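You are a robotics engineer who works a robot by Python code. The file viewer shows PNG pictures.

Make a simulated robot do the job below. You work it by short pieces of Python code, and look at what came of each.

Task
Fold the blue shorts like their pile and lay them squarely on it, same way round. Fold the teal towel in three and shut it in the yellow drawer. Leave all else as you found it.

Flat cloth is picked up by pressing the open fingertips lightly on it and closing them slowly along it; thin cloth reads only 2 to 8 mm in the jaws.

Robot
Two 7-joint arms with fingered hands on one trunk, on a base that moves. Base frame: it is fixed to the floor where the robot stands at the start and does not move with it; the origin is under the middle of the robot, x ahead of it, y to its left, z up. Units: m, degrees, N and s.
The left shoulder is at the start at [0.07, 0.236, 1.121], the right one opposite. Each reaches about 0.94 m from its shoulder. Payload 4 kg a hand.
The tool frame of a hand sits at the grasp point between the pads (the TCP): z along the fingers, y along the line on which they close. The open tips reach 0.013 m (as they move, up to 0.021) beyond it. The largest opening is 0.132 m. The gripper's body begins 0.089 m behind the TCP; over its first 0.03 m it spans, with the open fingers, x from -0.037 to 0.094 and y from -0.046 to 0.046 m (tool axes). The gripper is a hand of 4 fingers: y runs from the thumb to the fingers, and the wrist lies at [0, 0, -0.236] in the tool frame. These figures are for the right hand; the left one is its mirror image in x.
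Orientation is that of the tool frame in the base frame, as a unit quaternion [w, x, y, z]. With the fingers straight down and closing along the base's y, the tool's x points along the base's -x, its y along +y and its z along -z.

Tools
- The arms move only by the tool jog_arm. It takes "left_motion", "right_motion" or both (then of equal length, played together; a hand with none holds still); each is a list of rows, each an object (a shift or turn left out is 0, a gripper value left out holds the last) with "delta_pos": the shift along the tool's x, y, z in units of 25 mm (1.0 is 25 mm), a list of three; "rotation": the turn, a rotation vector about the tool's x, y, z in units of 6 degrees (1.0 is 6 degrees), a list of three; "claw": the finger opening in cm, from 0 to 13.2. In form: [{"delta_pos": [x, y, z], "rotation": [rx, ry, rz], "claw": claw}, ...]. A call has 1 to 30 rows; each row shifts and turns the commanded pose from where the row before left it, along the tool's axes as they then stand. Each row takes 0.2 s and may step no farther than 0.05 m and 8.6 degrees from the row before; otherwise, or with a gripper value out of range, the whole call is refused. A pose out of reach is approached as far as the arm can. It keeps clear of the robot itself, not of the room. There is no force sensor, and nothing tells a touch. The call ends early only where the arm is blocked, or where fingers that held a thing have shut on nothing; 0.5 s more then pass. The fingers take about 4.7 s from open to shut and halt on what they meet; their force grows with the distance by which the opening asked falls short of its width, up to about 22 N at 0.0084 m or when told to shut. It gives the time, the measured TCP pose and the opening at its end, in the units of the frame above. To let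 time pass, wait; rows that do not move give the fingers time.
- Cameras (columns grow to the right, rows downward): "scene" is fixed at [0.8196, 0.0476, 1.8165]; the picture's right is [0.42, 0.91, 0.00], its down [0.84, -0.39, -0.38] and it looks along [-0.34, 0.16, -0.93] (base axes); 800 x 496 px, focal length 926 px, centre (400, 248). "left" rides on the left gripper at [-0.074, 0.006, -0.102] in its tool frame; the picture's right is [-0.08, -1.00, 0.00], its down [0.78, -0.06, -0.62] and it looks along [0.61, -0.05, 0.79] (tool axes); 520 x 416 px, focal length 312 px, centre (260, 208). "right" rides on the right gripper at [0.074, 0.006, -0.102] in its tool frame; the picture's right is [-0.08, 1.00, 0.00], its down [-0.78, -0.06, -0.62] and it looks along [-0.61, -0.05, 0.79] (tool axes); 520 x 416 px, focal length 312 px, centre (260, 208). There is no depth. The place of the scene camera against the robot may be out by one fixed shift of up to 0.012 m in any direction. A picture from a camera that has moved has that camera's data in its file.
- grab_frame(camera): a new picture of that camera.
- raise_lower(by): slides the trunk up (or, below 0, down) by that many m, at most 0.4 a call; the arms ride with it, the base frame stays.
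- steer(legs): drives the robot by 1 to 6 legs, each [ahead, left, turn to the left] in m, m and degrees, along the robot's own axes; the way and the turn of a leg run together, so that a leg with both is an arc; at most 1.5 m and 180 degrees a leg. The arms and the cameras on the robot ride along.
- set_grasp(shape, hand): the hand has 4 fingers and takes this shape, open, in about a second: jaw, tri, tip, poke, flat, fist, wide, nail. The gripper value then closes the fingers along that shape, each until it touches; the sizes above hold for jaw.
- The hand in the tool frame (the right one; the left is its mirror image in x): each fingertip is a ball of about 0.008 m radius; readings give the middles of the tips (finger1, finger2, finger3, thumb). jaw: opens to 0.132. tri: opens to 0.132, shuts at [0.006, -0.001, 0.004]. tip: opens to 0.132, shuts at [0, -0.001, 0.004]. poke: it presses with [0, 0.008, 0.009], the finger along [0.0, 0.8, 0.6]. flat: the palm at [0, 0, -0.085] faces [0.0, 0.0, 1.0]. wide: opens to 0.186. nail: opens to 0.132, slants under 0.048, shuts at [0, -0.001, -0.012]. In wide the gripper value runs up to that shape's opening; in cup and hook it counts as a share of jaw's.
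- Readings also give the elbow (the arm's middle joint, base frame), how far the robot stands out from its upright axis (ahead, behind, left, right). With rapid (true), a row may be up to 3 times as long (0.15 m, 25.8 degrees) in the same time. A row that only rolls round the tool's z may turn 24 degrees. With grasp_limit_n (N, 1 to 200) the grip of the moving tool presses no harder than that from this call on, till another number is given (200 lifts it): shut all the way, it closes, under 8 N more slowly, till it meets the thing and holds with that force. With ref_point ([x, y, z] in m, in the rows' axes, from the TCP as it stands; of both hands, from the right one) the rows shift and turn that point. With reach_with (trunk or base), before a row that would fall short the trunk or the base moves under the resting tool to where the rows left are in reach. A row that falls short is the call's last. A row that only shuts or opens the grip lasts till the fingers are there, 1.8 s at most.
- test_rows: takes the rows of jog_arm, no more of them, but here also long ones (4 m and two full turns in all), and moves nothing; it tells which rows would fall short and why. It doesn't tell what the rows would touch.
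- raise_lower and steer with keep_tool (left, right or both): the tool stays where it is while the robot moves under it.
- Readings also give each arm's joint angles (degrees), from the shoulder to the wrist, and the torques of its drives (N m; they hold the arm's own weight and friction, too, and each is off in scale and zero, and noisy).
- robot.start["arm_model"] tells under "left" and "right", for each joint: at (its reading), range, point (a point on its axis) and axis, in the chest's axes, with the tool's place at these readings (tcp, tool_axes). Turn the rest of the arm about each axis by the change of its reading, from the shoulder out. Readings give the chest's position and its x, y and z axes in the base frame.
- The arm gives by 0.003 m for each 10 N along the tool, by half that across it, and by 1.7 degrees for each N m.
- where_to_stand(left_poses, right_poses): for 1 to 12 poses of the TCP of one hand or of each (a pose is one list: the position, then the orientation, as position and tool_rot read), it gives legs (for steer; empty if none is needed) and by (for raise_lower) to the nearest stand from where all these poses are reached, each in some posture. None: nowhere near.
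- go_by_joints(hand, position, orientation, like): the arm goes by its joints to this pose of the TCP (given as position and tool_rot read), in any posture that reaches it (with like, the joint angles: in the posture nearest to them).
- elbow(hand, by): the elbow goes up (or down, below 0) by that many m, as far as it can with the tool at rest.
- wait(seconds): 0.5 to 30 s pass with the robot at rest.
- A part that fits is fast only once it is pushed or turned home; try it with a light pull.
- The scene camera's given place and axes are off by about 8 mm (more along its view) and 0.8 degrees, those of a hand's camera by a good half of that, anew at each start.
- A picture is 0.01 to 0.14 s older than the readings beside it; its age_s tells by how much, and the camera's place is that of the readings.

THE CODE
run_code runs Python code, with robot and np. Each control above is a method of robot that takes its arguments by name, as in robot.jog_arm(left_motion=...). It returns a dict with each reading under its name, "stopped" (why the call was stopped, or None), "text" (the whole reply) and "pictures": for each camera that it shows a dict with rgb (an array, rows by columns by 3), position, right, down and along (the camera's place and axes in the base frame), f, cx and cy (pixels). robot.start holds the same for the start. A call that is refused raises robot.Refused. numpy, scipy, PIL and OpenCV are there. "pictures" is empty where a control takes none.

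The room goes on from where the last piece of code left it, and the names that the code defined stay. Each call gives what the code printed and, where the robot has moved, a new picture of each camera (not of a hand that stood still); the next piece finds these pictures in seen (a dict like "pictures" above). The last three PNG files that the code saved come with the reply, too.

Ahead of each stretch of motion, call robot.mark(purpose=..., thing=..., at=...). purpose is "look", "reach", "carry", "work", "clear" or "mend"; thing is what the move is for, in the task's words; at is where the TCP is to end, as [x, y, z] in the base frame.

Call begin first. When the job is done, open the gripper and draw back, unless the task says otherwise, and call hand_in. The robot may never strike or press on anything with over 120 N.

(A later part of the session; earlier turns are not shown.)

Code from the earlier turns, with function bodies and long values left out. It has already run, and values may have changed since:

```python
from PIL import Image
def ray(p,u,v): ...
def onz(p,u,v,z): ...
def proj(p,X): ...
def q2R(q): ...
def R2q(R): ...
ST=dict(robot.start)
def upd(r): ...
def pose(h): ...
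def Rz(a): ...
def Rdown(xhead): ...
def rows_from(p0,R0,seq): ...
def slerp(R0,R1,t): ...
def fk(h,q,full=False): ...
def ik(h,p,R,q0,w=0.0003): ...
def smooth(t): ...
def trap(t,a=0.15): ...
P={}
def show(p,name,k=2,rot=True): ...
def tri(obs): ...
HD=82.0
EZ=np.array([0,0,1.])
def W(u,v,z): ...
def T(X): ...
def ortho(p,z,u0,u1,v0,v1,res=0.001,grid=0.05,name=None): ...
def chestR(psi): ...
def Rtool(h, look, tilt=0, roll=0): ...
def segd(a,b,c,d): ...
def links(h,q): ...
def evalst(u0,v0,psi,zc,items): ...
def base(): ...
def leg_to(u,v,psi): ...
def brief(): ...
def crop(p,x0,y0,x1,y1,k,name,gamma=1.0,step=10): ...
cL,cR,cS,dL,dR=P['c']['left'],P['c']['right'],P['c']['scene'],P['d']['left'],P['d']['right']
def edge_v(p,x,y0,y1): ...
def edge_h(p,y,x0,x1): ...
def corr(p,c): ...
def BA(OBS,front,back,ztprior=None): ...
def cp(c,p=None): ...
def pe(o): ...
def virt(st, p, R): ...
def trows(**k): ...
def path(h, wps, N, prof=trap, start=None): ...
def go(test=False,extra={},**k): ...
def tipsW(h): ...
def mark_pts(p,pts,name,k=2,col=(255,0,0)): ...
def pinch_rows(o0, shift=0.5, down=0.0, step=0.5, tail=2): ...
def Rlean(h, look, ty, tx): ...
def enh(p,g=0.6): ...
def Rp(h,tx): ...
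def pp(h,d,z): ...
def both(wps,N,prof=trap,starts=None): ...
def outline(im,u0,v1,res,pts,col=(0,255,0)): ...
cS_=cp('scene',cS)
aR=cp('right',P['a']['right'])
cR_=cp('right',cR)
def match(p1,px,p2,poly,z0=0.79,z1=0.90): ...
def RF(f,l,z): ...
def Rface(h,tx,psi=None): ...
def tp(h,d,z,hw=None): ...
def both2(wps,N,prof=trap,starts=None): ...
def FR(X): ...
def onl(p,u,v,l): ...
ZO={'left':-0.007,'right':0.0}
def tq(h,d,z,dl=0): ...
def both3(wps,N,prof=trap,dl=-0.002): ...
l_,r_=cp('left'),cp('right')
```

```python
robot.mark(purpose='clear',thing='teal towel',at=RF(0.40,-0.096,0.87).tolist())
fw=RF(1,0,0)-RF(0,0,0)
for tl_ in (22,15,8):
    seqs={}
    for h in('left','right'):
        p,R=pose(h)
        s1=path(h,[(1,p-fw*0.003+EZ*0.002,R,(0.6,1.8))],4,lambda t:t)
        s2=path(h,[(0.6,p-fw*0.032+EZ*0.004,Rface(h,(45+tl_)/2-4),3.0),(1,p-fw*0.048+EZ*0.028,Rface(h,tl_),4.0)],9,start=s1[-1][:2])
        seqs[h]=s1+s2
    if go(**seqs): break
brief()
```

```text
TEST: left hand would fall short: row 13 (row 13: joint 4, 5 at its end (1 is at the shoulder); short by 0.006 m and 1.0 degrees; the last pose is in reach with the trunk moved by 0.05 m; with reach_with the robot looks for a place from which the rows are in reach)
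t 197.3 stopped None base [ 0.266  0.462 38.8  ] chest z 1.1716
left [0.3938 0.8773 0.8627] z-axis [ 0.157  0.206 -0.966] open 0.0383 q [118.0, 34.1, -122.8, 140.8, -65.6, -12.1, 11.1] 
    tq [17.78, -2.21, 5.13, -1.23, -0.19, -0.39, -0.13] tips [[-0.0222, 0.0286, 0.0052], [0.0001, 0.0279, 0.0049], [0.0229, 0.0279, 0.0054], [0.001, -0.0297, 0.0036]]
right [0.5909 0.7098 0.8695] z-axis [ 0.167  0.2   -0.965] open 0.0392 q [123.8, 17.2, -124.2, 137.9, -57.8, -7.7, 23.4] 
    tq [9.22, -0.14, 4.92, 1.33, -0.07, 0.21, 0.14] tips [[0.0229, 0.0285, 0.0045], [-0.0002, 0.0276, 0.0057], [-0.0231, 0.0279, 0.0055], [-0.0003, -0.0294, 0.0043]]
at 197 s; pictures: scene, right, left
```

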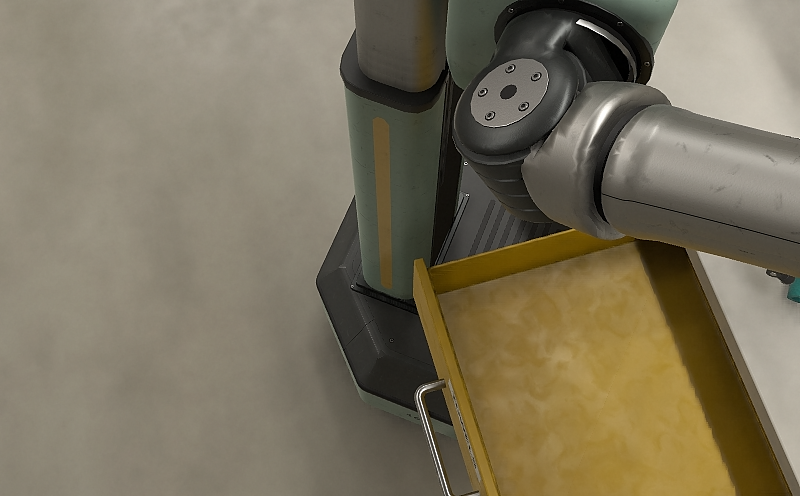

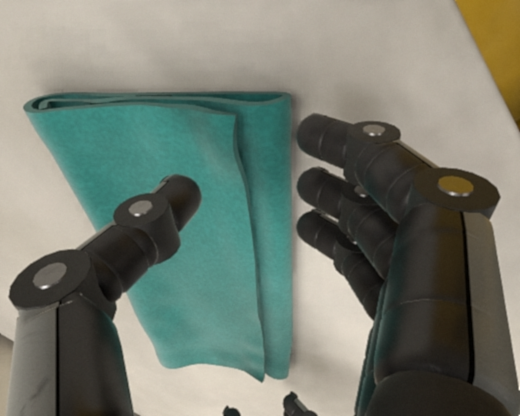

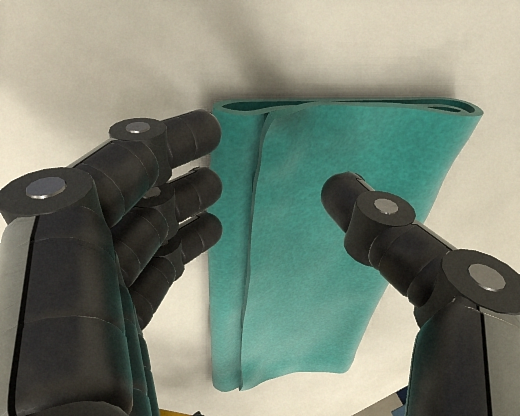

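```python
P['h11']=dict(seen)
l_,r_=cp('left'),cp('right')
for n,o in dict(farL=[(l_,484,113),(r_,165,366)],farR=[(r_,23,107),(l_,348,372)],edgeL=[(l_,269,112),(r_,263,381)],edgeR=[(r_,236,114),(l_,240,390)],nearL=[(l_,214,104),(r_,289,376)],nearR=[(r_,292,97),(l_,214,387)]).items():
    X,e=tri(o);print(n,FR(X),e)
for px in [(263,140),(255,180),(247,250),(241,330)]: print('edge',FR(onz(l_,*px,0.812)))
for px in [(238,140),(246,190),(255,260),(260,330)]: print('edgeR',FR(onz(r_,*px,0.818)))
print('near',FR(onz(l_,210,260,0.803)),FR(onz(r_,290,200,0.81)))
```

```text
farL [0.5357 0.1769 0.8329] [array([1. , 0.3]), array([ 0.4, -0.3])]
farR [ 0.5324 -0.1237  0.8341] [array([ 3.6, -0.9]), array([1.4, 1. ])]
edgeL [0.4197 0.1781 0.8219] [array([6.8, 0.8]), array([ 3. , -0.3])]
edgeR [ 0.4108 -0.1184  0.8243] [array([ 5.3, -0.4]), array([2.4, 0.3])]
nearL [0.3945 0.1791 0.8107] [array([4.8, 0.3]), array([2.1, 0.2])]
nearR [ 0.3853 -0.1227  0.8125] [array([ 5.2, -0.1]), array([ 2.4, -0.2])]
edge [0.4175 0.1595 0.812 ]
edge [0.4144 0.1345 0.812 ]
edge [0.4117 0.0775 0.812 ]
edge [ 0.4098 -0.0228  0.812 ]
edgeR [ 0.4168 -0.1011  0.818 ]
edgeR [ 0.4159 -0.0685  0.818 ]
edgeR [ 0.416  -0.0071  0.818 ]
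edgeR [0.4199 0.0857 0.818 ]
near [0.387  0.0636 0.803 ] [ 0.3907 -0.0581  0.81  ]
at 197 s; pictures: none, as the robot has not moved
```

```python
LL={'left':0.117,'right':-0.063}
DD={'left':0.411,'right':0.409}
robot.mark(purpose='reach',thing='teal towel',at=tq('right',0.409,0.818).tolist())
go(**{h:path(h,[(0.5,tq(h,DD[h]-0.002,0.85),Rface(h,8),4.3),(1,tq(h,DD[h],0.818),Rface(h,6),4.3)],8) for h in('left','right')})
brief()
```

```text
t 199.4 stopped None base [ 0.266  0.462 38.8  ] chest z 1.1729
left [0.4325 0.8547 0.8144] z-axis [ 0.068  0.083 -0.994] open 0.0425 q [109.5, 26.1, -122.6, 127.8, -61.5, -6.2, 6.9] 
    tq [17.74, -0.31, 3.89, -1.14, -0.15, -0.32, -0.12] tips [[-0.023, 0.0283, 0.0048], [-0.0001, 0.0289, 0.0053], [0.0235, 0.029, 0.0053], [-0.0006, -0.0302, 0.0047]]
right [0.5708 0.7404 0.8193] z-axis [ 0.066  0.083 -0.994] open 0.0432 q [115.0, 12.6, -125.9, 124.3, -53.9, -1.3, 15.1] 
    tq [9.23, -0.49, 4.41, 1.67, 0.24, 0.35, 0.13] tips [[0.0233, 0.0295, 0.0048], [-0.0007, 0.0299, 0.0048], [-0.0231, 0.0298, 0.0049], [-0.0001, -0.0307, 0.0031]]
at 199 s; pictures: scene, right, left
```

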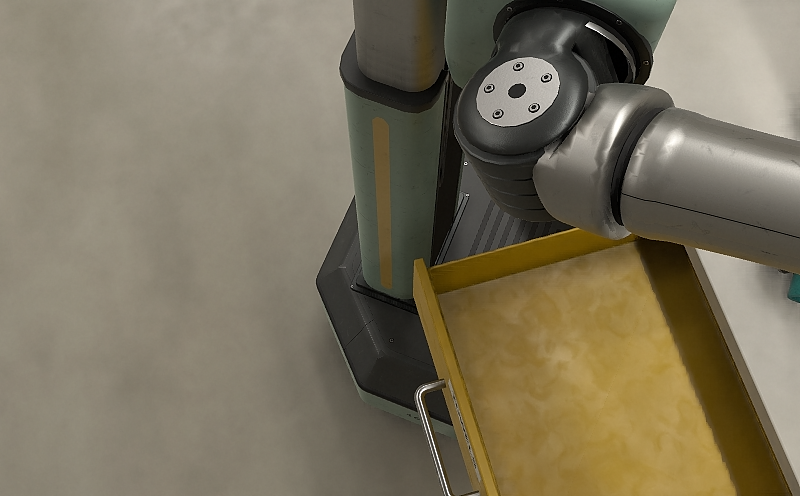

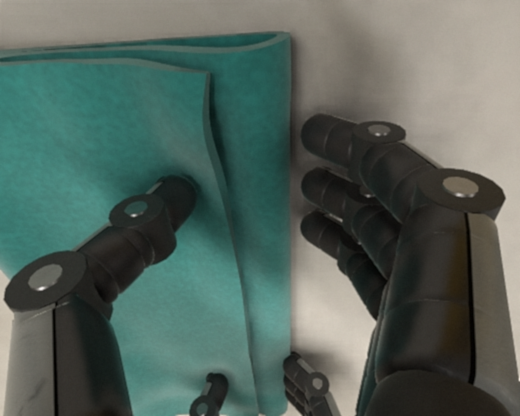

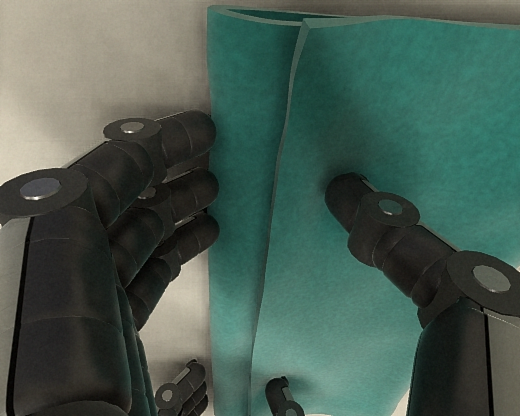

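```python
p,R=pose('right')
robot.mark(purpose='reach',thing='teal towel',at=tq('right',0.437,0.817).tolist())
upd(robot.jog_arm(right_motion=rows_from(p,R,[(p+EZ*0.009+fw*0.001,R,4.8),(p+EZ*0.009+fw*0.007,R,4.8),(p+fw*0.0075,R,4.8),(p+fw*0.0075-EZ*0.001,R,4.8)])))
brief()
Image.fromarray(robot.grab_frame(camera='right')['pictures']['right']['rgb']).save('a.png')
rows={}
for h,o in(('left',4.3),('right',4.8)):
    p,R=pose(h);n=12
    seq=[(p+fw*(o*0.01*0.45)*i/n-EZ*(0.001 if h=='right' else 0)*i/n,R,o*(1-i/n)) for i in range(1,n+1)];seq+=[seq[-1]]*2
    rows[h+'_motion']=rows_from(p,R,seq)
upd(robot.jog_arm(**rows,grasp_limit_n=200))
brief()
```

```text
t 200.7 stopped None base [ 0.266  0.462 38.8  ] chest z 1.1727
left [0.4325 0.8548 0.8144] z-axis [ 0.068  0.083 -0.994] open 0.0439 q [109.6, 26.1, -122.6, 127.8, -61.5, -6.0, 6.8] 
    tq [18.08, -0.97, 3.98, -0.76, -0.09, -0.33, -0.12] tips [[-0.023, 0.0283, 0.0048], [-0.0001, 0.0289, 0.0053], [0.0235, 0.029, 0.0053], [0.0002, -0.0309, 0.0026]]
right [0.576  0.7462 0.8195] z-axis [ 0.069  0.085 -0.994] open 0.0473 q [114.8, 12.9, -125.9, 123.1, -54.0, -0.9, 13.8] 
    tq [9.41, 0.23, 4.3, 1.35, 0.48, 0.19, 0.1] tips [[0.0232, 0.0307, 0.0052], [-0.0002, 0.0318, 0.0048], [-0.0236, 0.0313, 0.005], [-0.0001, -0.034, 0.0044]]
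t 203.9 stopped None base [ 0.266  0.462 38.8  ] chest z 1.1729
left [0.4446 0.8686 0.8134] z-axis [ 0.071  0.084 -0.994] open 0.0149 q [109.2, 26.1, -122.6, 124.3, -61.2, -5.0, 3.8] 
    tq [18.98, 0.43, 3.54, -1.24, -1.09, -0.5, -0.08] tips [[-0.0228, 0.0104, 0.003], [0.0001, 0.0168, 0.0049], [0.0232, 0.0126, 0.0034], [0.0004, -0.01, 0.0005]]
right [0.5878 0.7637 0.8192] z-axis [ 0.064  0.084 -0.994] open 0.0126 q [114.9, 12.7, -127.1, 119.2, -52.8, 1.2, 10.5] 
    tq [8.85, 0.3, 3.27, 0.34, -0.74, 0.01, 0.11] tips [[0.0227, 0.0088, 0.0025], [-0.0009, 0.0152, 0.0042], [-0.0236, 0.0102, 0.0048], [0.0, -0.0085, 0.0011]]
at 204 s; pictures: scene, right, left, a.png
```

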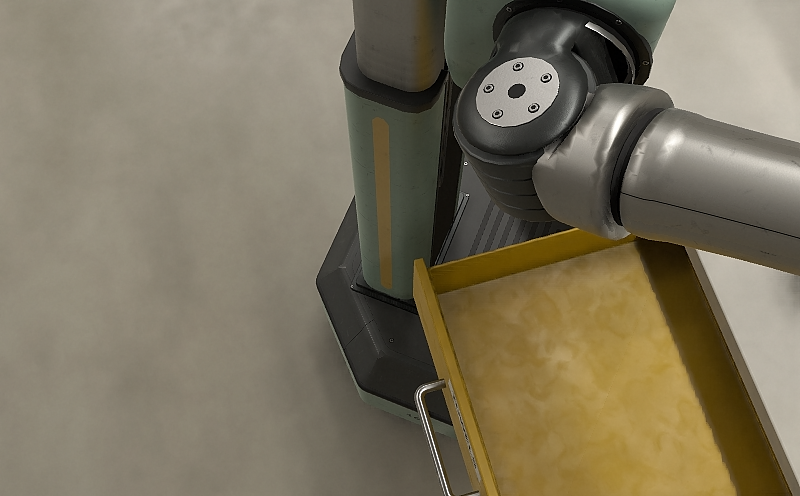

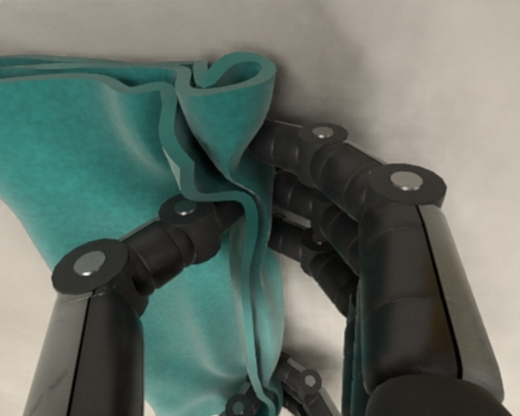

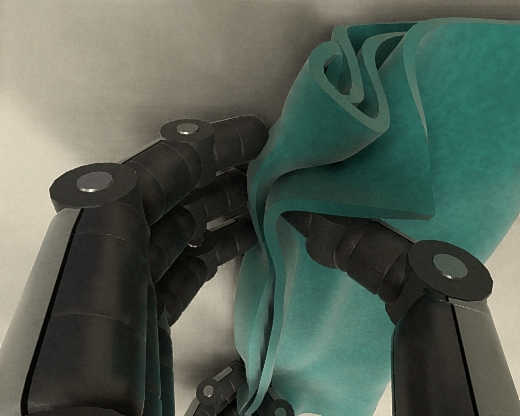

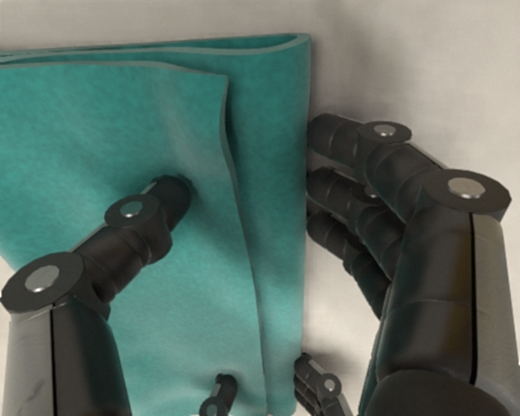

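```python
P['h12']=dict(seen)
robot.mark(purpose='carry',thing='teal towel',at=tq('right',0.50,0.975).tolist())
go(**{h:path(h,[(0.5,tq(h,0.46,0.895),Rface(h,9)),(1,tq(h,0.50,0.975),Rface(h,12))],13) for h in('left','right')})
brief()
```

```text
t 207.0 stopped None base [ 0.266  0.462 38.8  ] chest z 1.1716
left [0.4888 0.9261 0.9649] z-axis [ 0.125  0.153 -0.98 ] open 0.0139 q [126.0, 28.5, -115.4, 118.1, -68.5, 12.7, -2.7] 
    tq [21.41, 0.42, 5.02, -2.85, -1.81, -0.38, -0.17] tips [[-0.0232, 0.01, 0.0029], [-0.0004, 0.0157, 0.0047], [0.0231, 0.0103, 0.0042], [-0.0009, -0.0108, 0.0015]]
right [0.6287 0.813  0.9716] z-axis [ 0.125  0.162 -0.979] open 0.0113 q [131.1, 17.2, -119.7, 114.6, -60.0, 17.1, 4.6] 
    tq [10.27, 0.61, 4.14, -0.87, -1.4, 0.21, 0.2] tips [[0.0233, 0.0079, 0.0031], [-0.0009, 0.0152, 0.0042], [-0.0228, 0.0108, 0.0042], [0.0, -0.0085, 0.0011]]
at 207 s; pictures: scene, right, left
```

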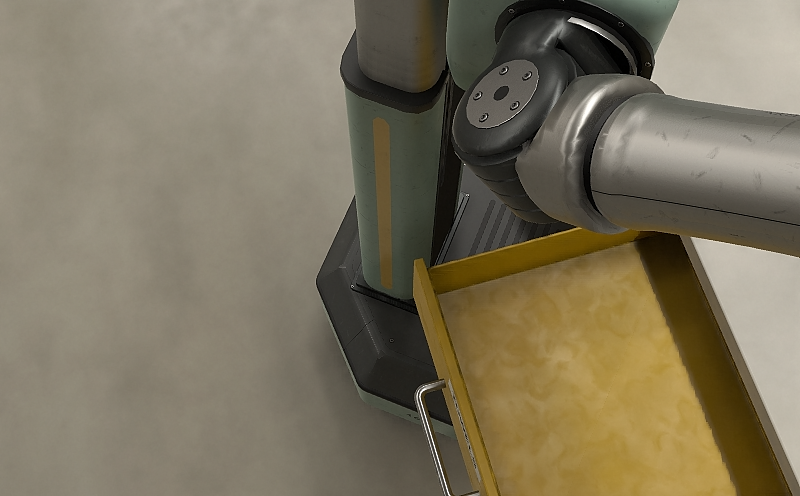

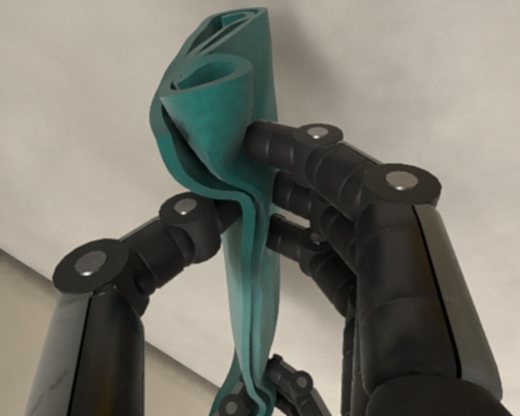

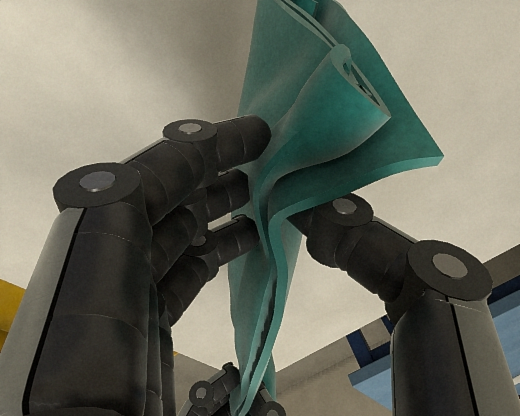

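```python
P['h13']=dict(seen)
def leg_between(a,b):
    hd=HD-a[2];d=Rz(-hd)@(W(b[0],b[1],0)-W(a[0],a[1],0));th=np.radians(a[2]-b[2])
    V=np.array([[np.sin(th),-(1-np.cos(th))],[1-np.cos(th),np.sin(th)]])/th
    x=np.linalg.solve(V,d[:2]);return [float(x[0]),float(x[1]),float(np.degrees(th))]
m=(0.28,0.19,26);e=(0.645,-0.03,1)
robot.mark(purpose='carry',thing='teal towel',at=W(0.715,0.47,0.972).tolist())
upd(robot.steer(legs=[leg_between(base(),m),leg_between(m,e)]))
brief()
```

```text
t 211.8 stopped None base [ 0.642 -0.039  0.6  ] chest z 1.1717
left [0.5273 0.4674 0.9648] z-axis [ 0.001  0.203 -0.979] open 0.0131 q [126.1, 28.5, -115.4, 118.4, -68.4, 12.2, -2.8] 
    tq [20.86, -0.08, 4.81, -3.45, -1.74, -0.43, 0.01] tips [[-0.0231, 0.0094, 0.0028], [0.0004, 0.017, 0.0049], [0.0231, 0.0103, 0.0042], [-0.0003, -0.0106, 0.0015]]
right [0.7075 0.4659 0.9718] z-axis [ 0.002  0.207 -0.978] open 0.0077 q [131.1, 16.9, -119.7, 114.6, -60.2, 17.0, 4.7] 
    tq [10.24, 0.75, 4.07, -1.19, -1.22, 0.2, -0.04] tips [[0.0224, 0.0045, 0.0024], [-0.0002, 0.0154, 0.0061], [-0.0234, 0.0086, 0.0042], [0.0, -0.0085, 0.0011]]
at 212 s; pictures: scene, right, left
```

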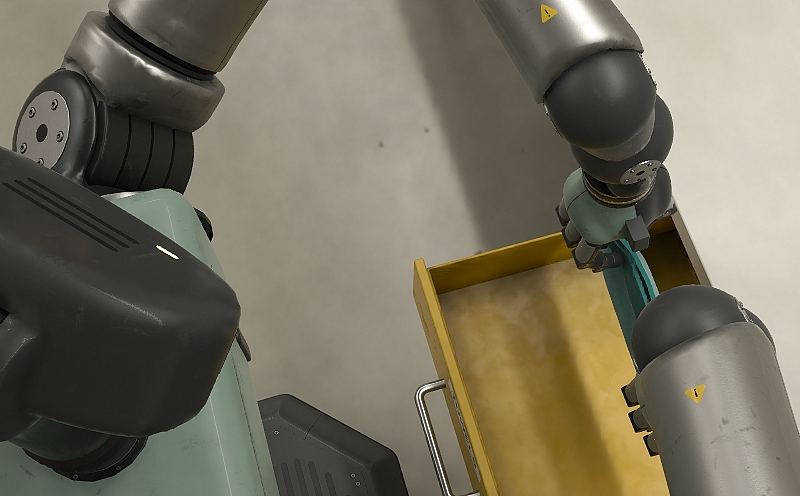

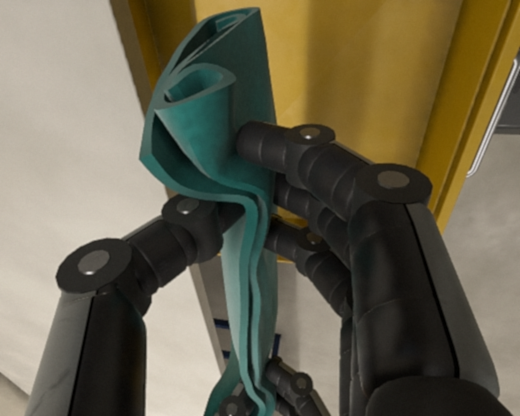

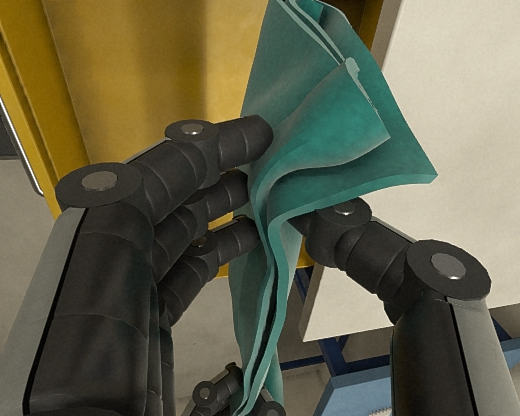

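```python
P['h14']=dict(seen)
crop(cR,0,90,190,150,7,'a.png',0.8)
crop(cS,600,190,700,290,8,'b.png',0.8)
X,e=tri([(cR_,153,111),(cS_,634,241)]);print('floor shadow corner',T(X),e)
l_,r_=cp('left'),cp('right')
print('right wall top',T(onz(l_,225,276,0.755)),T(onz(l_,305,268,0.755)),'left wall top',T(onz(r_,205,262,0.755)),T(onz(r_,290,258,0.755)))
print('front top inner',T(onz(l_,20,10,0.77)),T(onz(r_,487,5,0.77)),'table edge',T(onz(l_,402,5,0.8)),T(onz(r_,108,3,0.8)))
```

```text
floor shadow corner [0.4535 0.5855 0.7079] [array([-0.2, -1.3]), array([ 1.9, -0.7])]
right wall top [0.8307 0.4715 0.755 ] [0.8387 0.6006 0.755 ] left wall top [0.4157 0.6215 0.755 ] [0.4451 0.4833 0.755 ]
front top inner [0.4896 0.3314 0.77  ] [0.7487 0.3308 0.77  ] table edge [0.4765 0.6142 0.8   ] [0.7704 0.6184 0.8   ]
at 212 s; pictures: a.png, b.png
```

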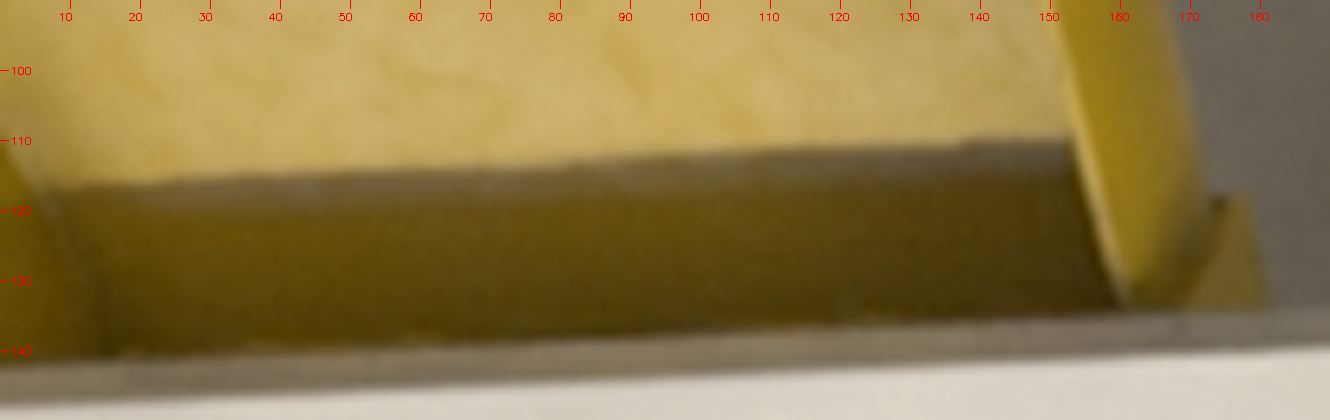

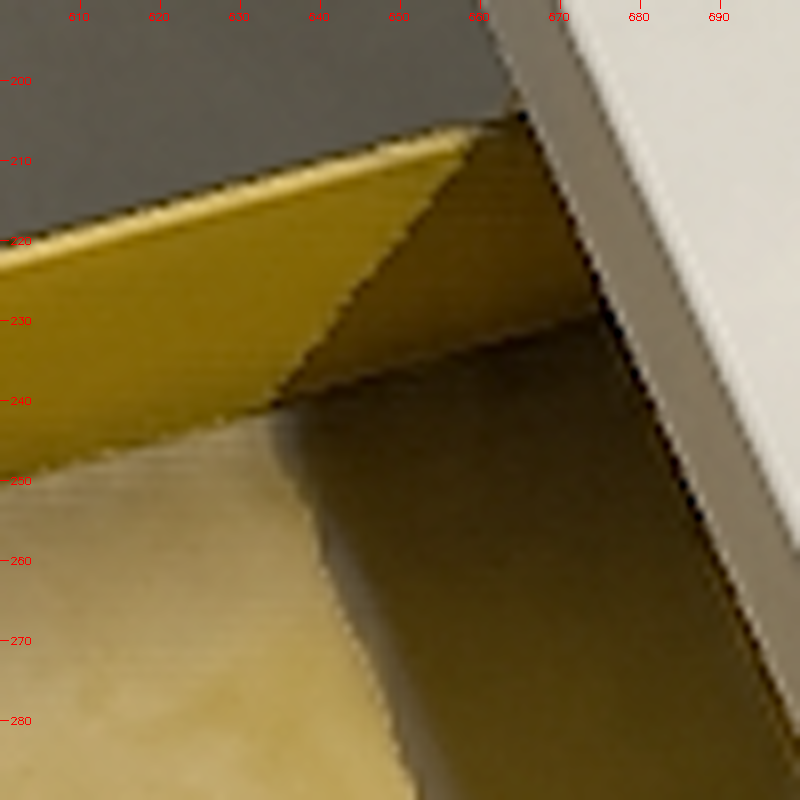

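```python
for z in(0.64,0.65,0.66,0.67,0.68):
    print(z,'shadow scene',T(onz(cS_,651,285,z))[:2],T(onz(cS_,735,490,z))[:2],'cR',T(onz(cR_,150,110,z))[:2],T(onz(cR_,10,116.5,z))[:2],'| right foot',T(onz(cR_,8,118,z))[0].round(3),T(onz(aR,386,243,z))[0].round(3),'left foot',T(onz(cS_,634,241,z))[0].round(3))
```

```text
0.64 shadow scene [0.4986 0.6054] [0.7789 0.5974] cR [0.4856 0.6095] [0.8271 0.6026] | right foot 0.834 0.842 left foot 0.432
0.65 shadow scene [0.5012 0.6016] [0.7791 0.5937] cR [0.4818 0.606 ] [0.8186 0.5992] | right foot 0.825 0.832 left foot 0.435
0.66 shadow scene [0.5038 0.5978] [0.7793 0.5899] cR [0.478  0.6024] [0.8101 0.5958] | right foot 0.817 0.823 left foot 0.439
0.67 shadow scene [0.5064 0.594 ] [0.7795 0.5862] cR [0.4742 0.5989] [0.8016 0.5923] | right foot 0.808 0.813 left foot 0.442
0.68 shadow scene [0.509  0.5902] [0.7798 0.5825] cR [0.4704 0.5954] [0.7932 0.5889] | right foot 0.8 0.804 left foot 0.445
at 212 s; pictures: none, as the robot has not moved
```

```python
UU={'left':0.536,'right':0.716}
def td(h,v,z): return W(UU[h],v+(0.0015 if h=='left' else -0.0015),z+ZO[h])
robot.mark(purpose='carry',thing='teal towel',at=td('right',0.435,0.69).tolist())
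S={h:path(h,[(0.4,td(h,0.535,0.83),Rface(h,18,1)),(0.56,td(h,0.542,0.778),Rface(h,22,1)),(0.7,td(h,0.505,0.757),Rface(h,24,1)),(1,td(h,0.437,0.692),Rface(h,24,1))],28) for h in('left','right')}
go(**S)
brief()
```

```text
t 218.2 stopped None base [ 0.642 -0.039  0.6  ] chest z 1.1727
left [0.5365 0.4386 0.6847] z-axis [ 0.007  0.404 -0.915] open 0.0124 q [87.8, 22.4, -127.3, 113.8, -53.1, -40.4, -4.5] 
    tq [22.5, 0.54, 5.02, 0.54, -0.79, -0.54, -0.07] tips [[-0.0231, 0.0094, 0.0028], [0.0, 0.015, 0.0049], [0.0224, 0.0083, 0.0032], [-0.0005, -0.0116, 0.001]]
right [0.7158 0.436  0.6917] z-axis [ 0.01   0.405 -0.914] open 0.007 q [89.1, 13.5, -126.9, 111.3, -57.5, -37.5, 5.2] 
    tq [10.96, 0.1, 4.93, 2.8, -0.5, 0.05, 0.0] tips [[0.0227, 0.0041, 0.0029], [-0.0001, 0.0138, 0.0063], [-0.0234, 0.0086, 0.0042], [-0.0001, -0.0086, 0.0032]]
at 218 s; pictures: scene, right, left
```

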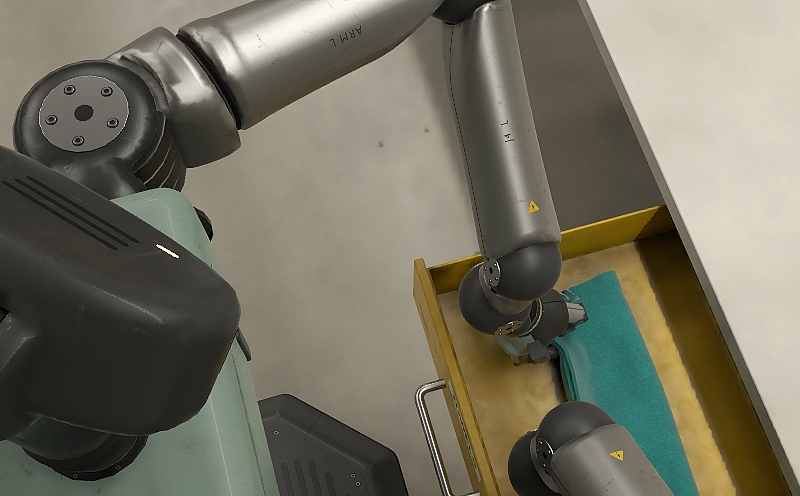

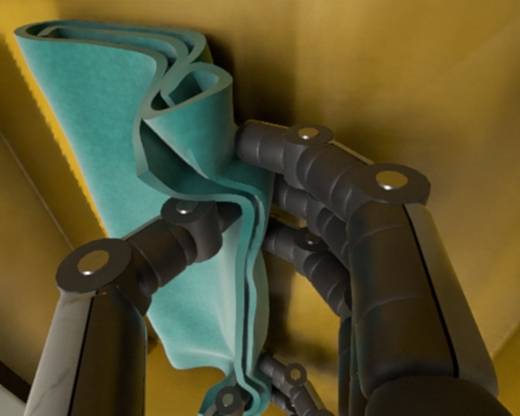

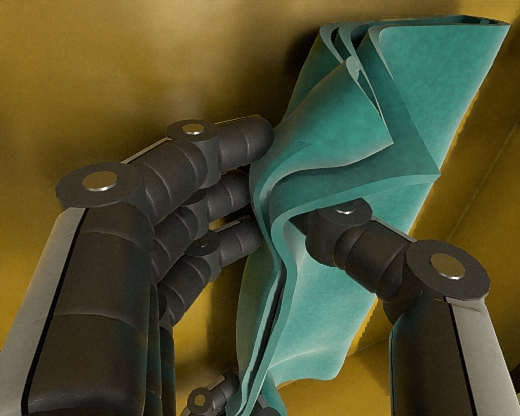

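```python
P['h15']=dict(seen)
l_,r_,s_=cp('left'),cp('right'),cp('scene')
for n,o in dict(farL=[(l_,511,24),(r_,176,367),(s_,615,270)],farR=[(r_,15,33),(l_,335,378)]).items():
    X,e=tri(o);print(n,T(X),e)
print('L bottom bend',T(onz(l_,322,27,0.665)),'R bottom bend',T(onz(r_,203,32,0.67)))
brief()
```

```text
farL [0.4779 0.5506 0.6828] [array([ 7.2, -4.4]), array([-0.3, -0.8]), array([-0.9,  1.5])]
farR [0.7795 0.5282 0.6902] [array([ 7. , -0.9]), array([2.3, 1.5])]
L bottom bend [0.4814 0.4674 0.665 ] R bottom bend [0.7747 0.4567 0.67  ]
t 218.2 stopped None base [ 0.642 -0.039  0.6  ] chest z 1.1727
left [0.5365 0.4386 0.6847] z-axis [ 0.007  0.404 -0.915] open 0.0124 q [87.8, 22.4, -127.3, 113.8, -53.1, -40.4, -4.5] 
    tq [22.5, 0.54, 5.02, 0.54, -0.79, -0.54, -0.07] tips [[-0.0231, 0.0094, 0.0028], [0.0, 0.015, 0.0049], [0.0224, 0.0083, 0.0032], [-0.0005, -0.0116, 0.001]]
right [0.7158 0.436  0.6917] z-axis [ 0.01   0.405 -0.914] open 0.007 q [89.1, 13.5, -126.9, 111.3, -57.5, -37.5, 5.2] 
    tq [10.96, 0.1, 4.93, 2.8, -0.5, 0.05, 0.0] tips [[0.0227, 0.0041, 0.0029], [-0.0001, 0.0138, 0.0063], [-0.0234, 0.0086, 0.0042], [-0.0001, -0.0086, 0.0032]]
at 218 s; pictures: none, as the robot has not moved
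```

```python
robot.mark(purpose='carry',thing='teal towel',at=td('right',0.425,0.681).tolist())
go(**{h:path(h,[(1,td(h,0.425,0.681),Rface(h,24,1))],4,smooth) for h in('left','right')})
robot.mark(purpose='clear',thing='teal towel',at=td('right',0.39,0.73).tolist())
S={}
for h in('left','right'):
    s1=path(h,[(1,td(h,0.414,0.683),Rface(h,18,1),(1.4,3.4))],6,lambda t:t)
    s2=path(h,[(0.55,td(h,0.388,0.697),Rface(h,4,1),3.4),(1,td(h,0.385,0.74),Rface(h,0,1),3.4)],9,start=s1[-1][:2])
    S[h]=s1+s2
go(**S)
brief()
```

```text
t 222.9 stopped None base [ 0.642 -0.039  0.6  ] chest z 1.1721
left [0.5358 0.3857 0.7332] z-axis [-0.002  0.006 -1.   ] open 0.0342 q [90.9, 26.6, -115.4, 113.8, -66.7, -9.6, -5.0] 
    tq [22.29, -0.46, 5.73, 0.29, -0.11, -0.05, -0.09] tips [[-0.0225, 0.0244, 0.0048], [-0.0002, 0.0249, 0.0051], [0.0225, 0.0249, 0.0045], [-0.0002, -0.027, 0.0041]]
right [0.7159 0.3836 0.7402] z-axis [-0.     0.006 -1.   ] open 0.0328 q [94.9, 18.4, -118.7, 112.0, -63.1, -6.1, 1.9] 
    tq [11.26, -1.01, 6.05, 2.21, 0.21, 0.3, 0.01] tips [[0.023, 0.0251, 0.0049], [-0.0009, 0.0246, 0.0052], [-0.0238, 0.0257, 0.0053], [0.0, -0.026, 0.0044]]
at 223 s; pictures: scene, right, left
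```

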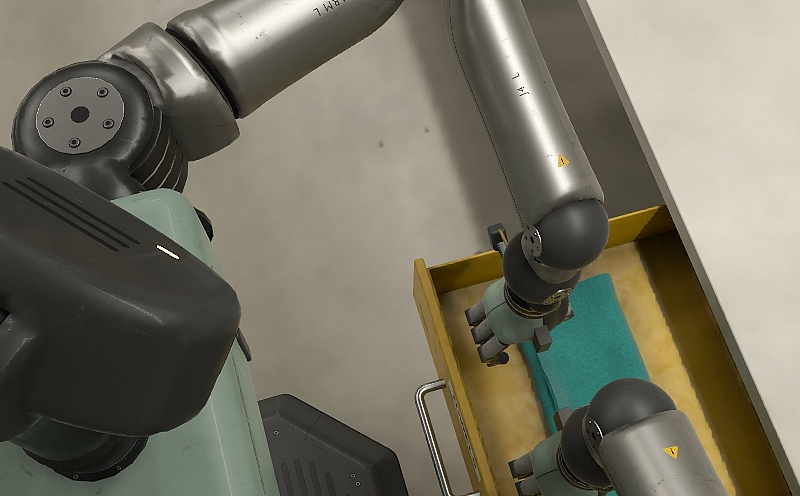

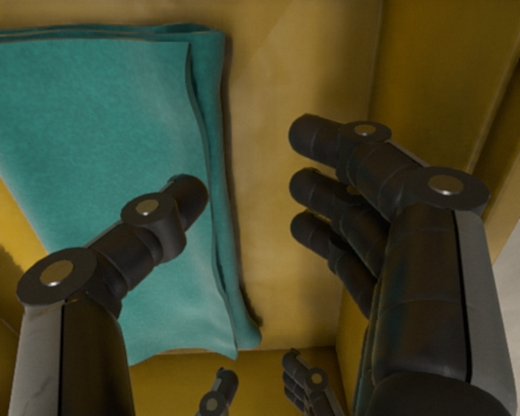

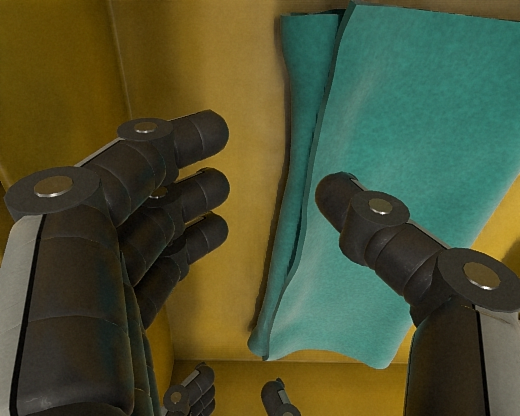

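```python
P['h16']=dict(seen)
robot.mark(purpose='clear',thing='teal towel',at=W(0.77,0.30,0.88).tolist())
N=16
sl=path('left',[(0.4,W(0.53,0.388,0.83),Rface('left',2,1),8.0),(1,W(0.45,0.41,0.95),Rface('left',10,1),8.0)],N)
RRp=Rtool('right',89,5)
sr=path('right',[(0.4,W(0.72,0.383,0.83),Rface('right',0,1),3.4),(1,W(0.80,0.31,0.89),slerp(Rface('right',0,1),RRp,0.8),3.4)],N)
go(left=sl,right=sr)
brief()
```

```text
Traceback (most recent call last):
  File "code94", line 8, in <module>
    go(left=sl,right=sr)
    ~~^^^^^^^^^^^^^^^^^^
  File "code19", line 25, in go
    r=upd(robot.jog_arm(**kw,**extra))
          ~~~~~~~~~~~~~^^^^^^^^^^^^^^
Refused: row 8 steps farther than a row can; nothing moved
at 223 s; pictures: scene
```

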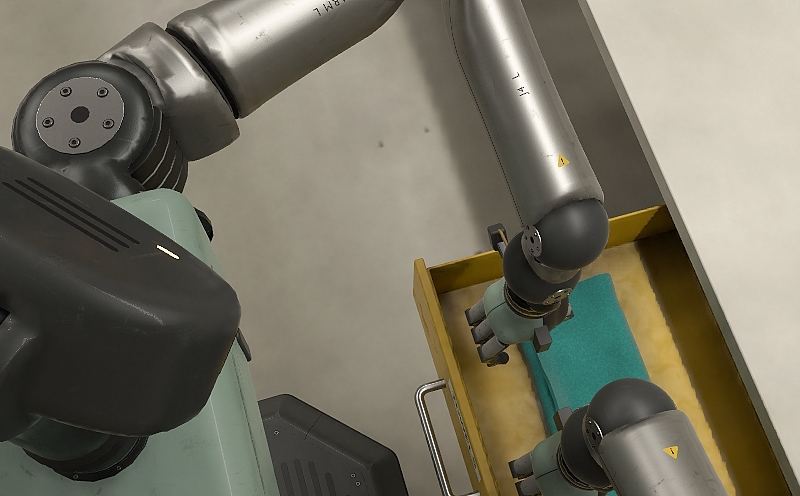

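```python
N=20
sl=path('left',[(0.35,W(0.53,0.388,0.83),Rface('left',2,1),8.0),(1,W(0.45,0.41,0.95),Rface('left',10,1),8.0)],N)
sr=path('right',[(0.35,W(0.72,0.383,0.83),slerp(Rface('right',0,1),RRp,0.08),3.4),(1,W(0.80,0.31,0.89),slerp(Rface('right',0,1),RRp,0.8),3.4)],N)
go(left=sl,right=sr)
brief()
```

```text
t 227.3 stopped None base [ 0.642 -0.039  0.6  ] chest z 1.1722
left [0.4502 0.4115 0.9499] z-axis [ 0.001  0.17  -0.985] open 0.0794 q [127.9, 43.7, -117.2, 131.9, -71.6, 10.0, -5.3] 
    tq [17.66, -3.03, 5.78, -2.27, -0.03, -0.27, -0.1] tips [[-0.0225, 0.0482, 0.0048], [0.0001, 0.0484, 0.0047], [0.0228, 0.0478, 0.0048], [-0.0005, -0.0498, 0.0043]]
right [0.8003 0.3104 0.8901] z-axis [-0.007  0.071 -0.997] open 0.0328 q [116.0, 38.0, -111.0, 144.2, -71.6, 4.2, 86.3] 
    tq [8.44, -1.39, 5.14, 0.99, 0.19, 0.3, 0.01] tips [[0.023, 0.0251, 0.0049], [-0.0009, 0.0246, 0.0052], [-0.0238, 0.0257, 0.0053], [0.0, -0.026, 0.0044]]
at 227 s; pictures: scene, right, left
```

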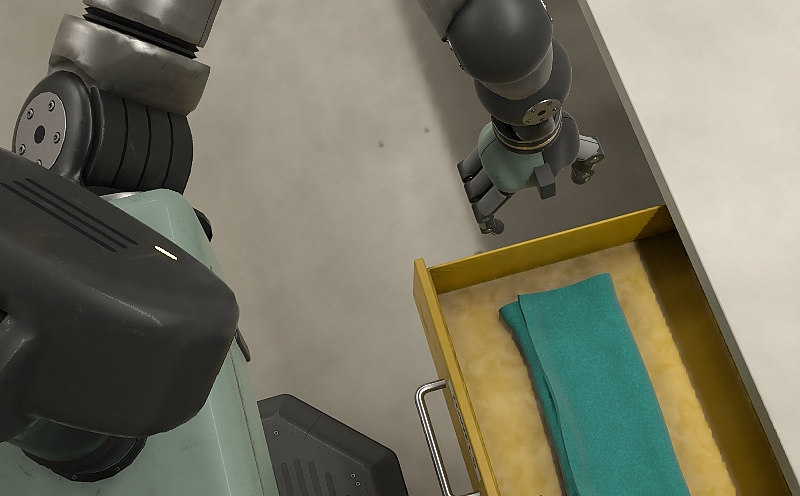

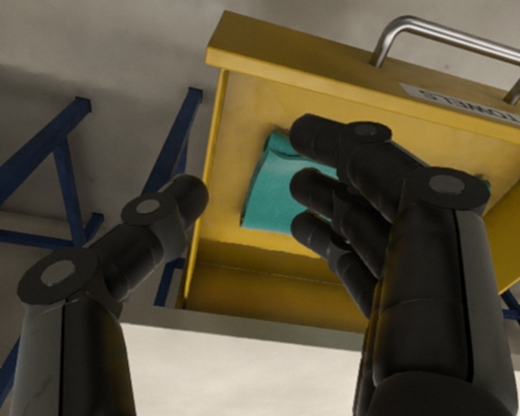

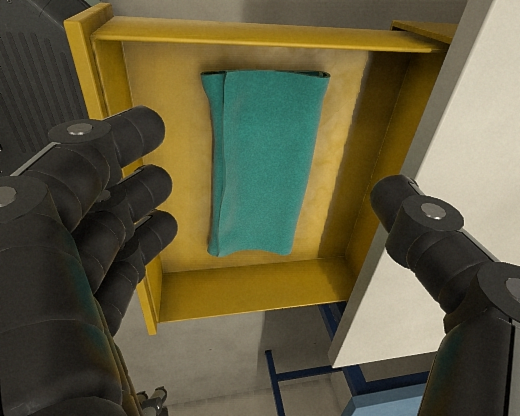

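```python
P['h17']=dict(seen)
l_,r_,s_=cp('left'),cp('right'),cp('scene')
ortho(enh(l_,0.8),0.668,0.40,0.86,0.28,0.66,res=0.0005,name='a.png');
crop(seen['left'],370,0,480,80,8,'b.png',0.7)
for z in (0.64,0.65,0.66): print(z,'housing bottom front L',T(onz(l_,391,21,z)),'cR',T(onz(cR_,174,118,z)))
z2=cp('left',P['z2']['left']);h1=cp('left',P['h1']['left'])
X,e=tri([(l_,391,21),(cR_,174,118)]);print('housing corner',T(X),e)
X,e=tri([(r_,207,46),(l_,148,334)]);print('front TR outer',T(X),e)
X,e=tri([(r_,376,66),(s_,479,494)]);print('leg2',T(X),e)
```

```text
0.64 housing bottom front L [0.4281 0.6293 0.64  ] cR [0.4332 0.6328 0.64  ]
0.65 housing bottom front L [0.4269 0.6234 0.65  ] cR [0.4301 0.629  0.65  ]
0.66 housing bottom front L [0.4256 0.6175 0.66  ] cR [0.427  0.6251 0.66  ]
housing corner [0.4295 0.6289 0.6447] [array([1.3, 1.9]), array([ 0.7, -0.9])]
front TR outer [0.8341 0.2867 0.77  ] [array([ 1.6, -2.9]), array([1.2, 0.5])]
leg2 [0.6948 0.2898 0.6964] [array([ 2.4, -3. ]), array([2.5, 0.1])]
at 227 s; pictures: a.png, b.png
```

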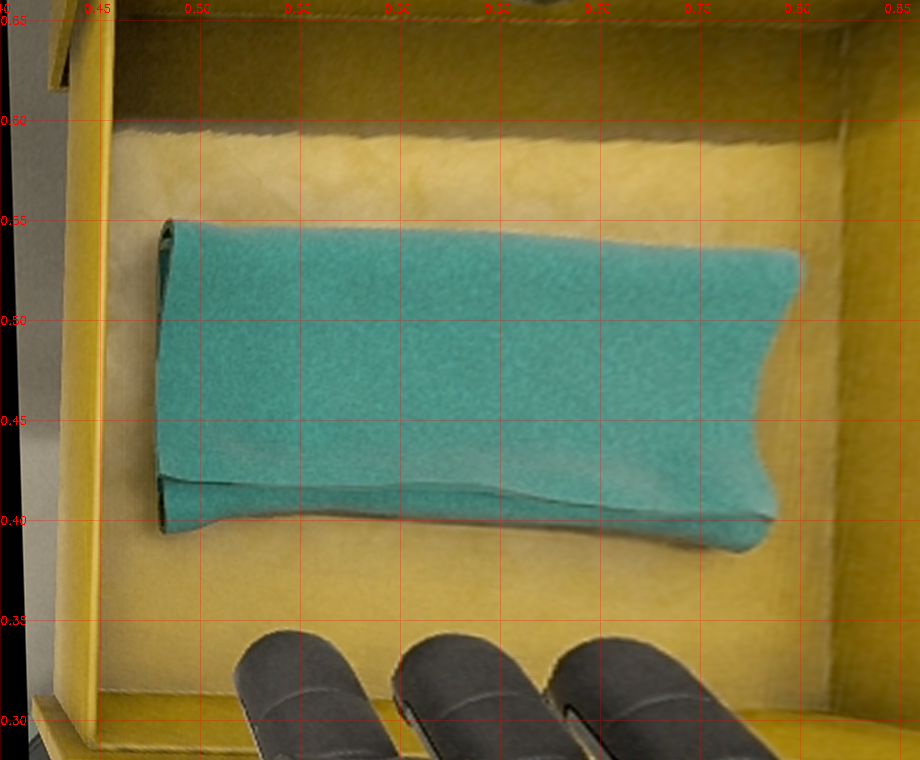

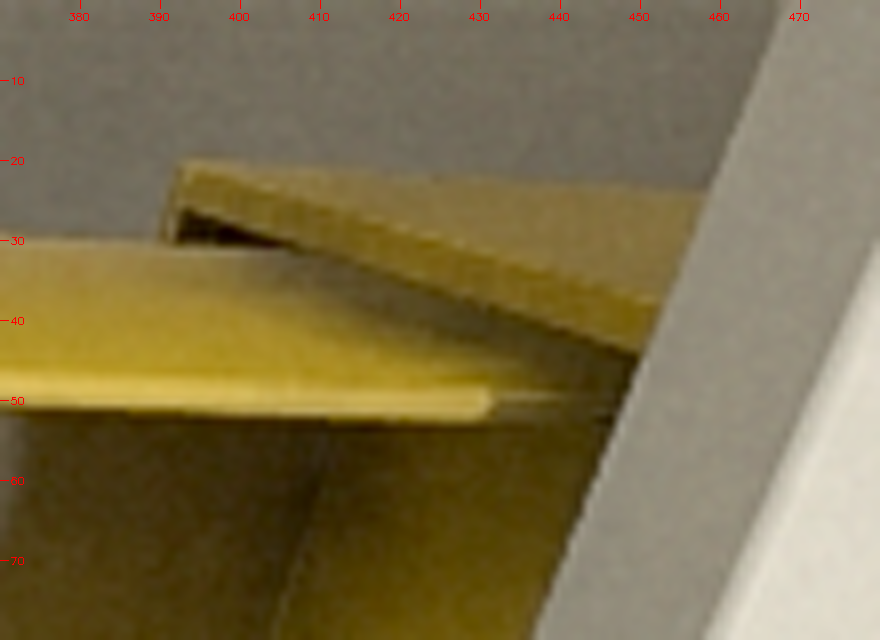

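```python
robot.mark(purpose='reach',thing='yellow drawer',at=W(0.77,0.25,0.70).tolist())
upd(robot.steer(legs=[[-0.10,0,0]]))
brief()
R0p=Rtool('right',89,20)
sr=path('right',[(0.55,W(0.78,0.222,0.77),slerp(pose('right')[1],R0p,0.65),1.0),(1,W(0.768,0.248,0.70),R0p,1.0)],12)
go(right=sr)
brief()
```

```text
t 229.0 stopped None base [ 0.642 -0.137  0.6  ] chest z 1.172
left [0.4494 0.3125 0.9497] z-axis [ 0.001  0.17  -0.985] open 0.0794 q [127.8, 43.6, -117.2, 131.8, -71.5, 9.9, -5.3] 
    tq [17.11, -3.13, 5.64, -2.65, 0.06, -0.15, -0.14] tips [[-0.0225, 0.0482, 0.0048], [0.0001, 0.0484, 0.0047], [0.0228, 0.0478, 0.0048], [-0.0005, -0.0498, 0.0043]]
right [0.799  0.2115 0.8901] z-axis [-0.007  0.071 -0.997] open 0.0328 q [116.0, 38.0, -111.0, 144.1, -71.6, 4.2, 86.1] 
    tq [7.85, -1.96, 4.93, 0.72, 0.36, 0.25, 0.01] tips [[0.023, 0.0251, 0.0049], [-0.0009, 0.0246, 0.0052], [-0.0238, 0.0257, 0.0053], [0.0, -0.026, 0.0044]]
t 231.8 stopped None base [ 0.642 -0.137  0.6  ] chest z 1.1724
left [0.4489 0.3118 0.9496] z-axis [ 0.001  0.17  -0.985] open 0.0794 q [127.8, 43.7, -117.2, 132.0, -71.5, 9.9, -5.2] 
    tq [18.38, -2.25, 5.45, -2.35, -0.07, -0.2, -0.06] tips [[-0.0225, 0.0482, 0.0048], [0.0001, 0.0484, 0.0047], [0.0228, 0.0478, 0.0048], [-0.0005, -0.0498, 0.0043]]
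right [0.7676 0.2481 0.7002] z-axis [ 0.013  0.341 -0.94 ] open 0.0097 q [84.3, 24.0, -123.7, 127.0, -67.7, -45.0, 101.7] 
    tq [9.42, -0.88, 4.72, 4.63, 0.05, -0.07, 0.14] tips [[0.0235, 0.0134, 0.0057], [-0.0004, 0.0131, 0.0047], [-0.0225, 0.0133, 0.0053], [0.0006, -0.0139, 0.0026]]
at 232 s; pictures: scene, right, left
```

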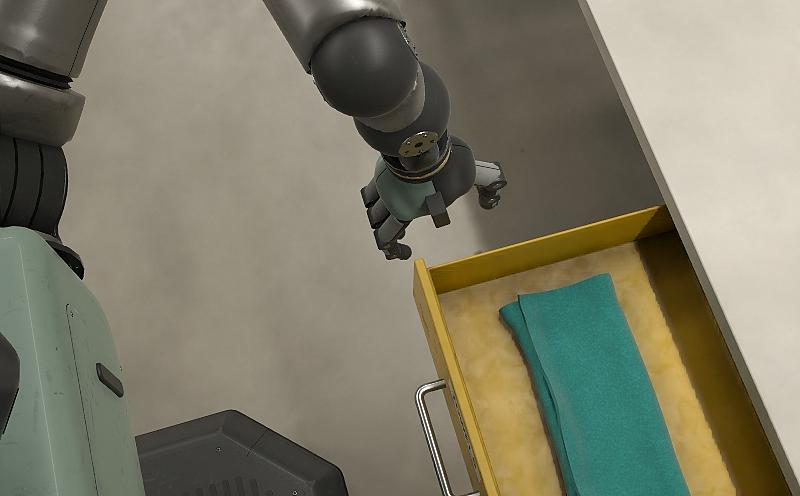

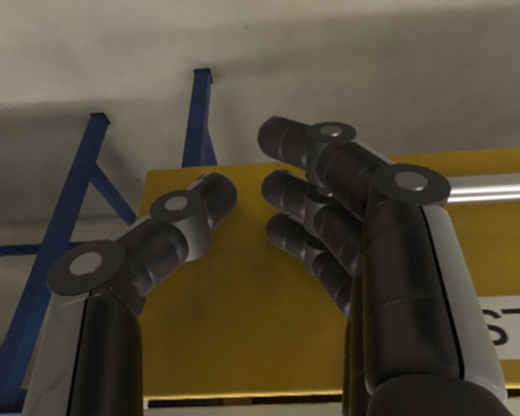

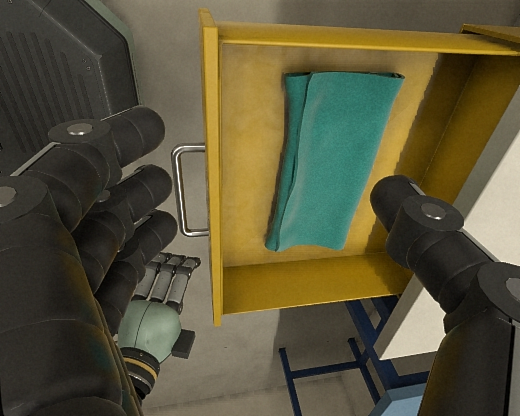

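```python
R1p=Rtool('right',89,46)
robot.mark(purpose='work',thing='yellow drawer',at=W(0.7735,0.566,0.691).tolist())
go(right=path('right',[(1,W(0.7735,0.566,0.691),R1p)],24,lambda t:trap(t,0.25)))
brief()
```

```text
t 236.9 stopped None base [ 0.642 -0.137  0.6  ] chest z 1.1729
left [0.4492 0.3116 0.9497] z-axis [ 0.001  0.17  -0.985] open 0.0794 q [127.8, 43.7, -117.3, 132.0, -71.5, 9.8, -5.2] 
    tq [17.84, -3.11, 5.94, -1.99, -0.07, -0.24, -0.12] tips [[-0.0225, 0.0482, 0.0048], [0.0001, 0.0484, 0.0047], [0.0228, 0.0478, 0.0048], [-0.0005, -0.0498, 0.0043]]
right [0.7742 0.5635 0.6905] z-axis [ 0.006  0.717 -0.697] open 0.0097 q [80.4, 22.8, -123.8, 82.9, -23.5, -42.9, 49.2] 
    tq [15.14, -1.4, 7.75, 0.27, 2.79, -0.52, 0.07] tips [[0.0235, 0.0134, 0.0057], [-0.0002, 0.0129, 0.0063], [-0.0225, 0.0133, 0.0053], [0.0006, -0.0139, 0.0026]]
at 237 s; pictures: scene, right
```

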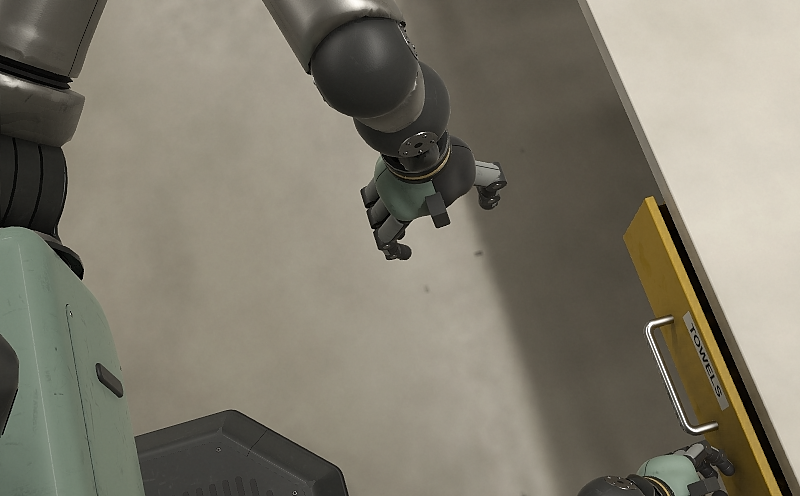

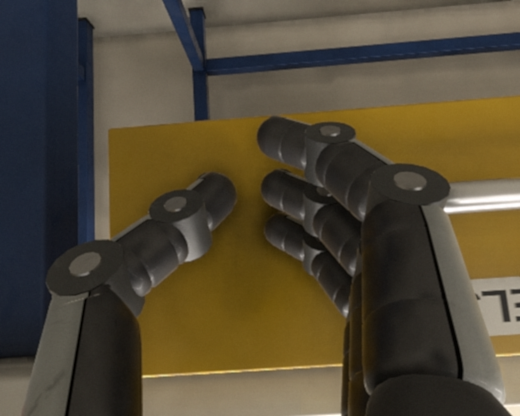

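```python
P['h18']=dict(seen);s_=cp('scene')
print('front TL',T(onz(s_,644,198,0.77)),'BL',T(onz(s_,623,236,0.647)))
p,R=pose('right');ax=W(np.sin(np.radians(1)),np.cos(np.radians(1)),0)
robot.mark(purpose='work',thing='yellow drawer',at=(p+ax*0.02).tolist())
go(right=path('right',[(1,p+ax*0.023,R)],7,smooth))
brief();print('moved',(pose('right')[0]-p)@ax)
```

```text
front TL [0.4233 0.5935 0.77  ] BL [0.4231 0.5945 0.647 ]
t 238.5 stopped None base [ 0.642 -0.137  0.6  ] chest z 1.1729
left [0.4491 0.3114 0.9501] z-axis [ 0.001  0.172 -0.985] open 0.0794 q [127.8, 43.7, -117.3, 132.0, -71.5, 9.8, -5.2] 
    tq [17.87, -2.27, 5.61, -2.21, 0.08, -0.22, -0.08] tips [[-0.0225, 0.0482, 0.0048], [0.0001, 0.0484, 0.0047], [0.0228, 0.0478, 0.0048], [-0.0005, -0.0498, 0.0043]]
right [0.7745 0.584  0.6901] z-axis [ 0.004  0.716 -0.698] open 0.0103 q [79.8, 21.3, -123.0, 78.0, -23.1, -39.6, 47.6] 
    tq [17.15, -0.69, 8.11, -1.52, 3.52, -0.97, 0.12] tips [[0.0235, 0.0134, 0.0057], [-0.0002, 0.0129, 0.0063], [-0.0225, 0.0133, 0.0053], [0.0006, -0.0139, 0.0026]]
moved 0.020436251321646493
at 239 s; pictures: scene, right
```

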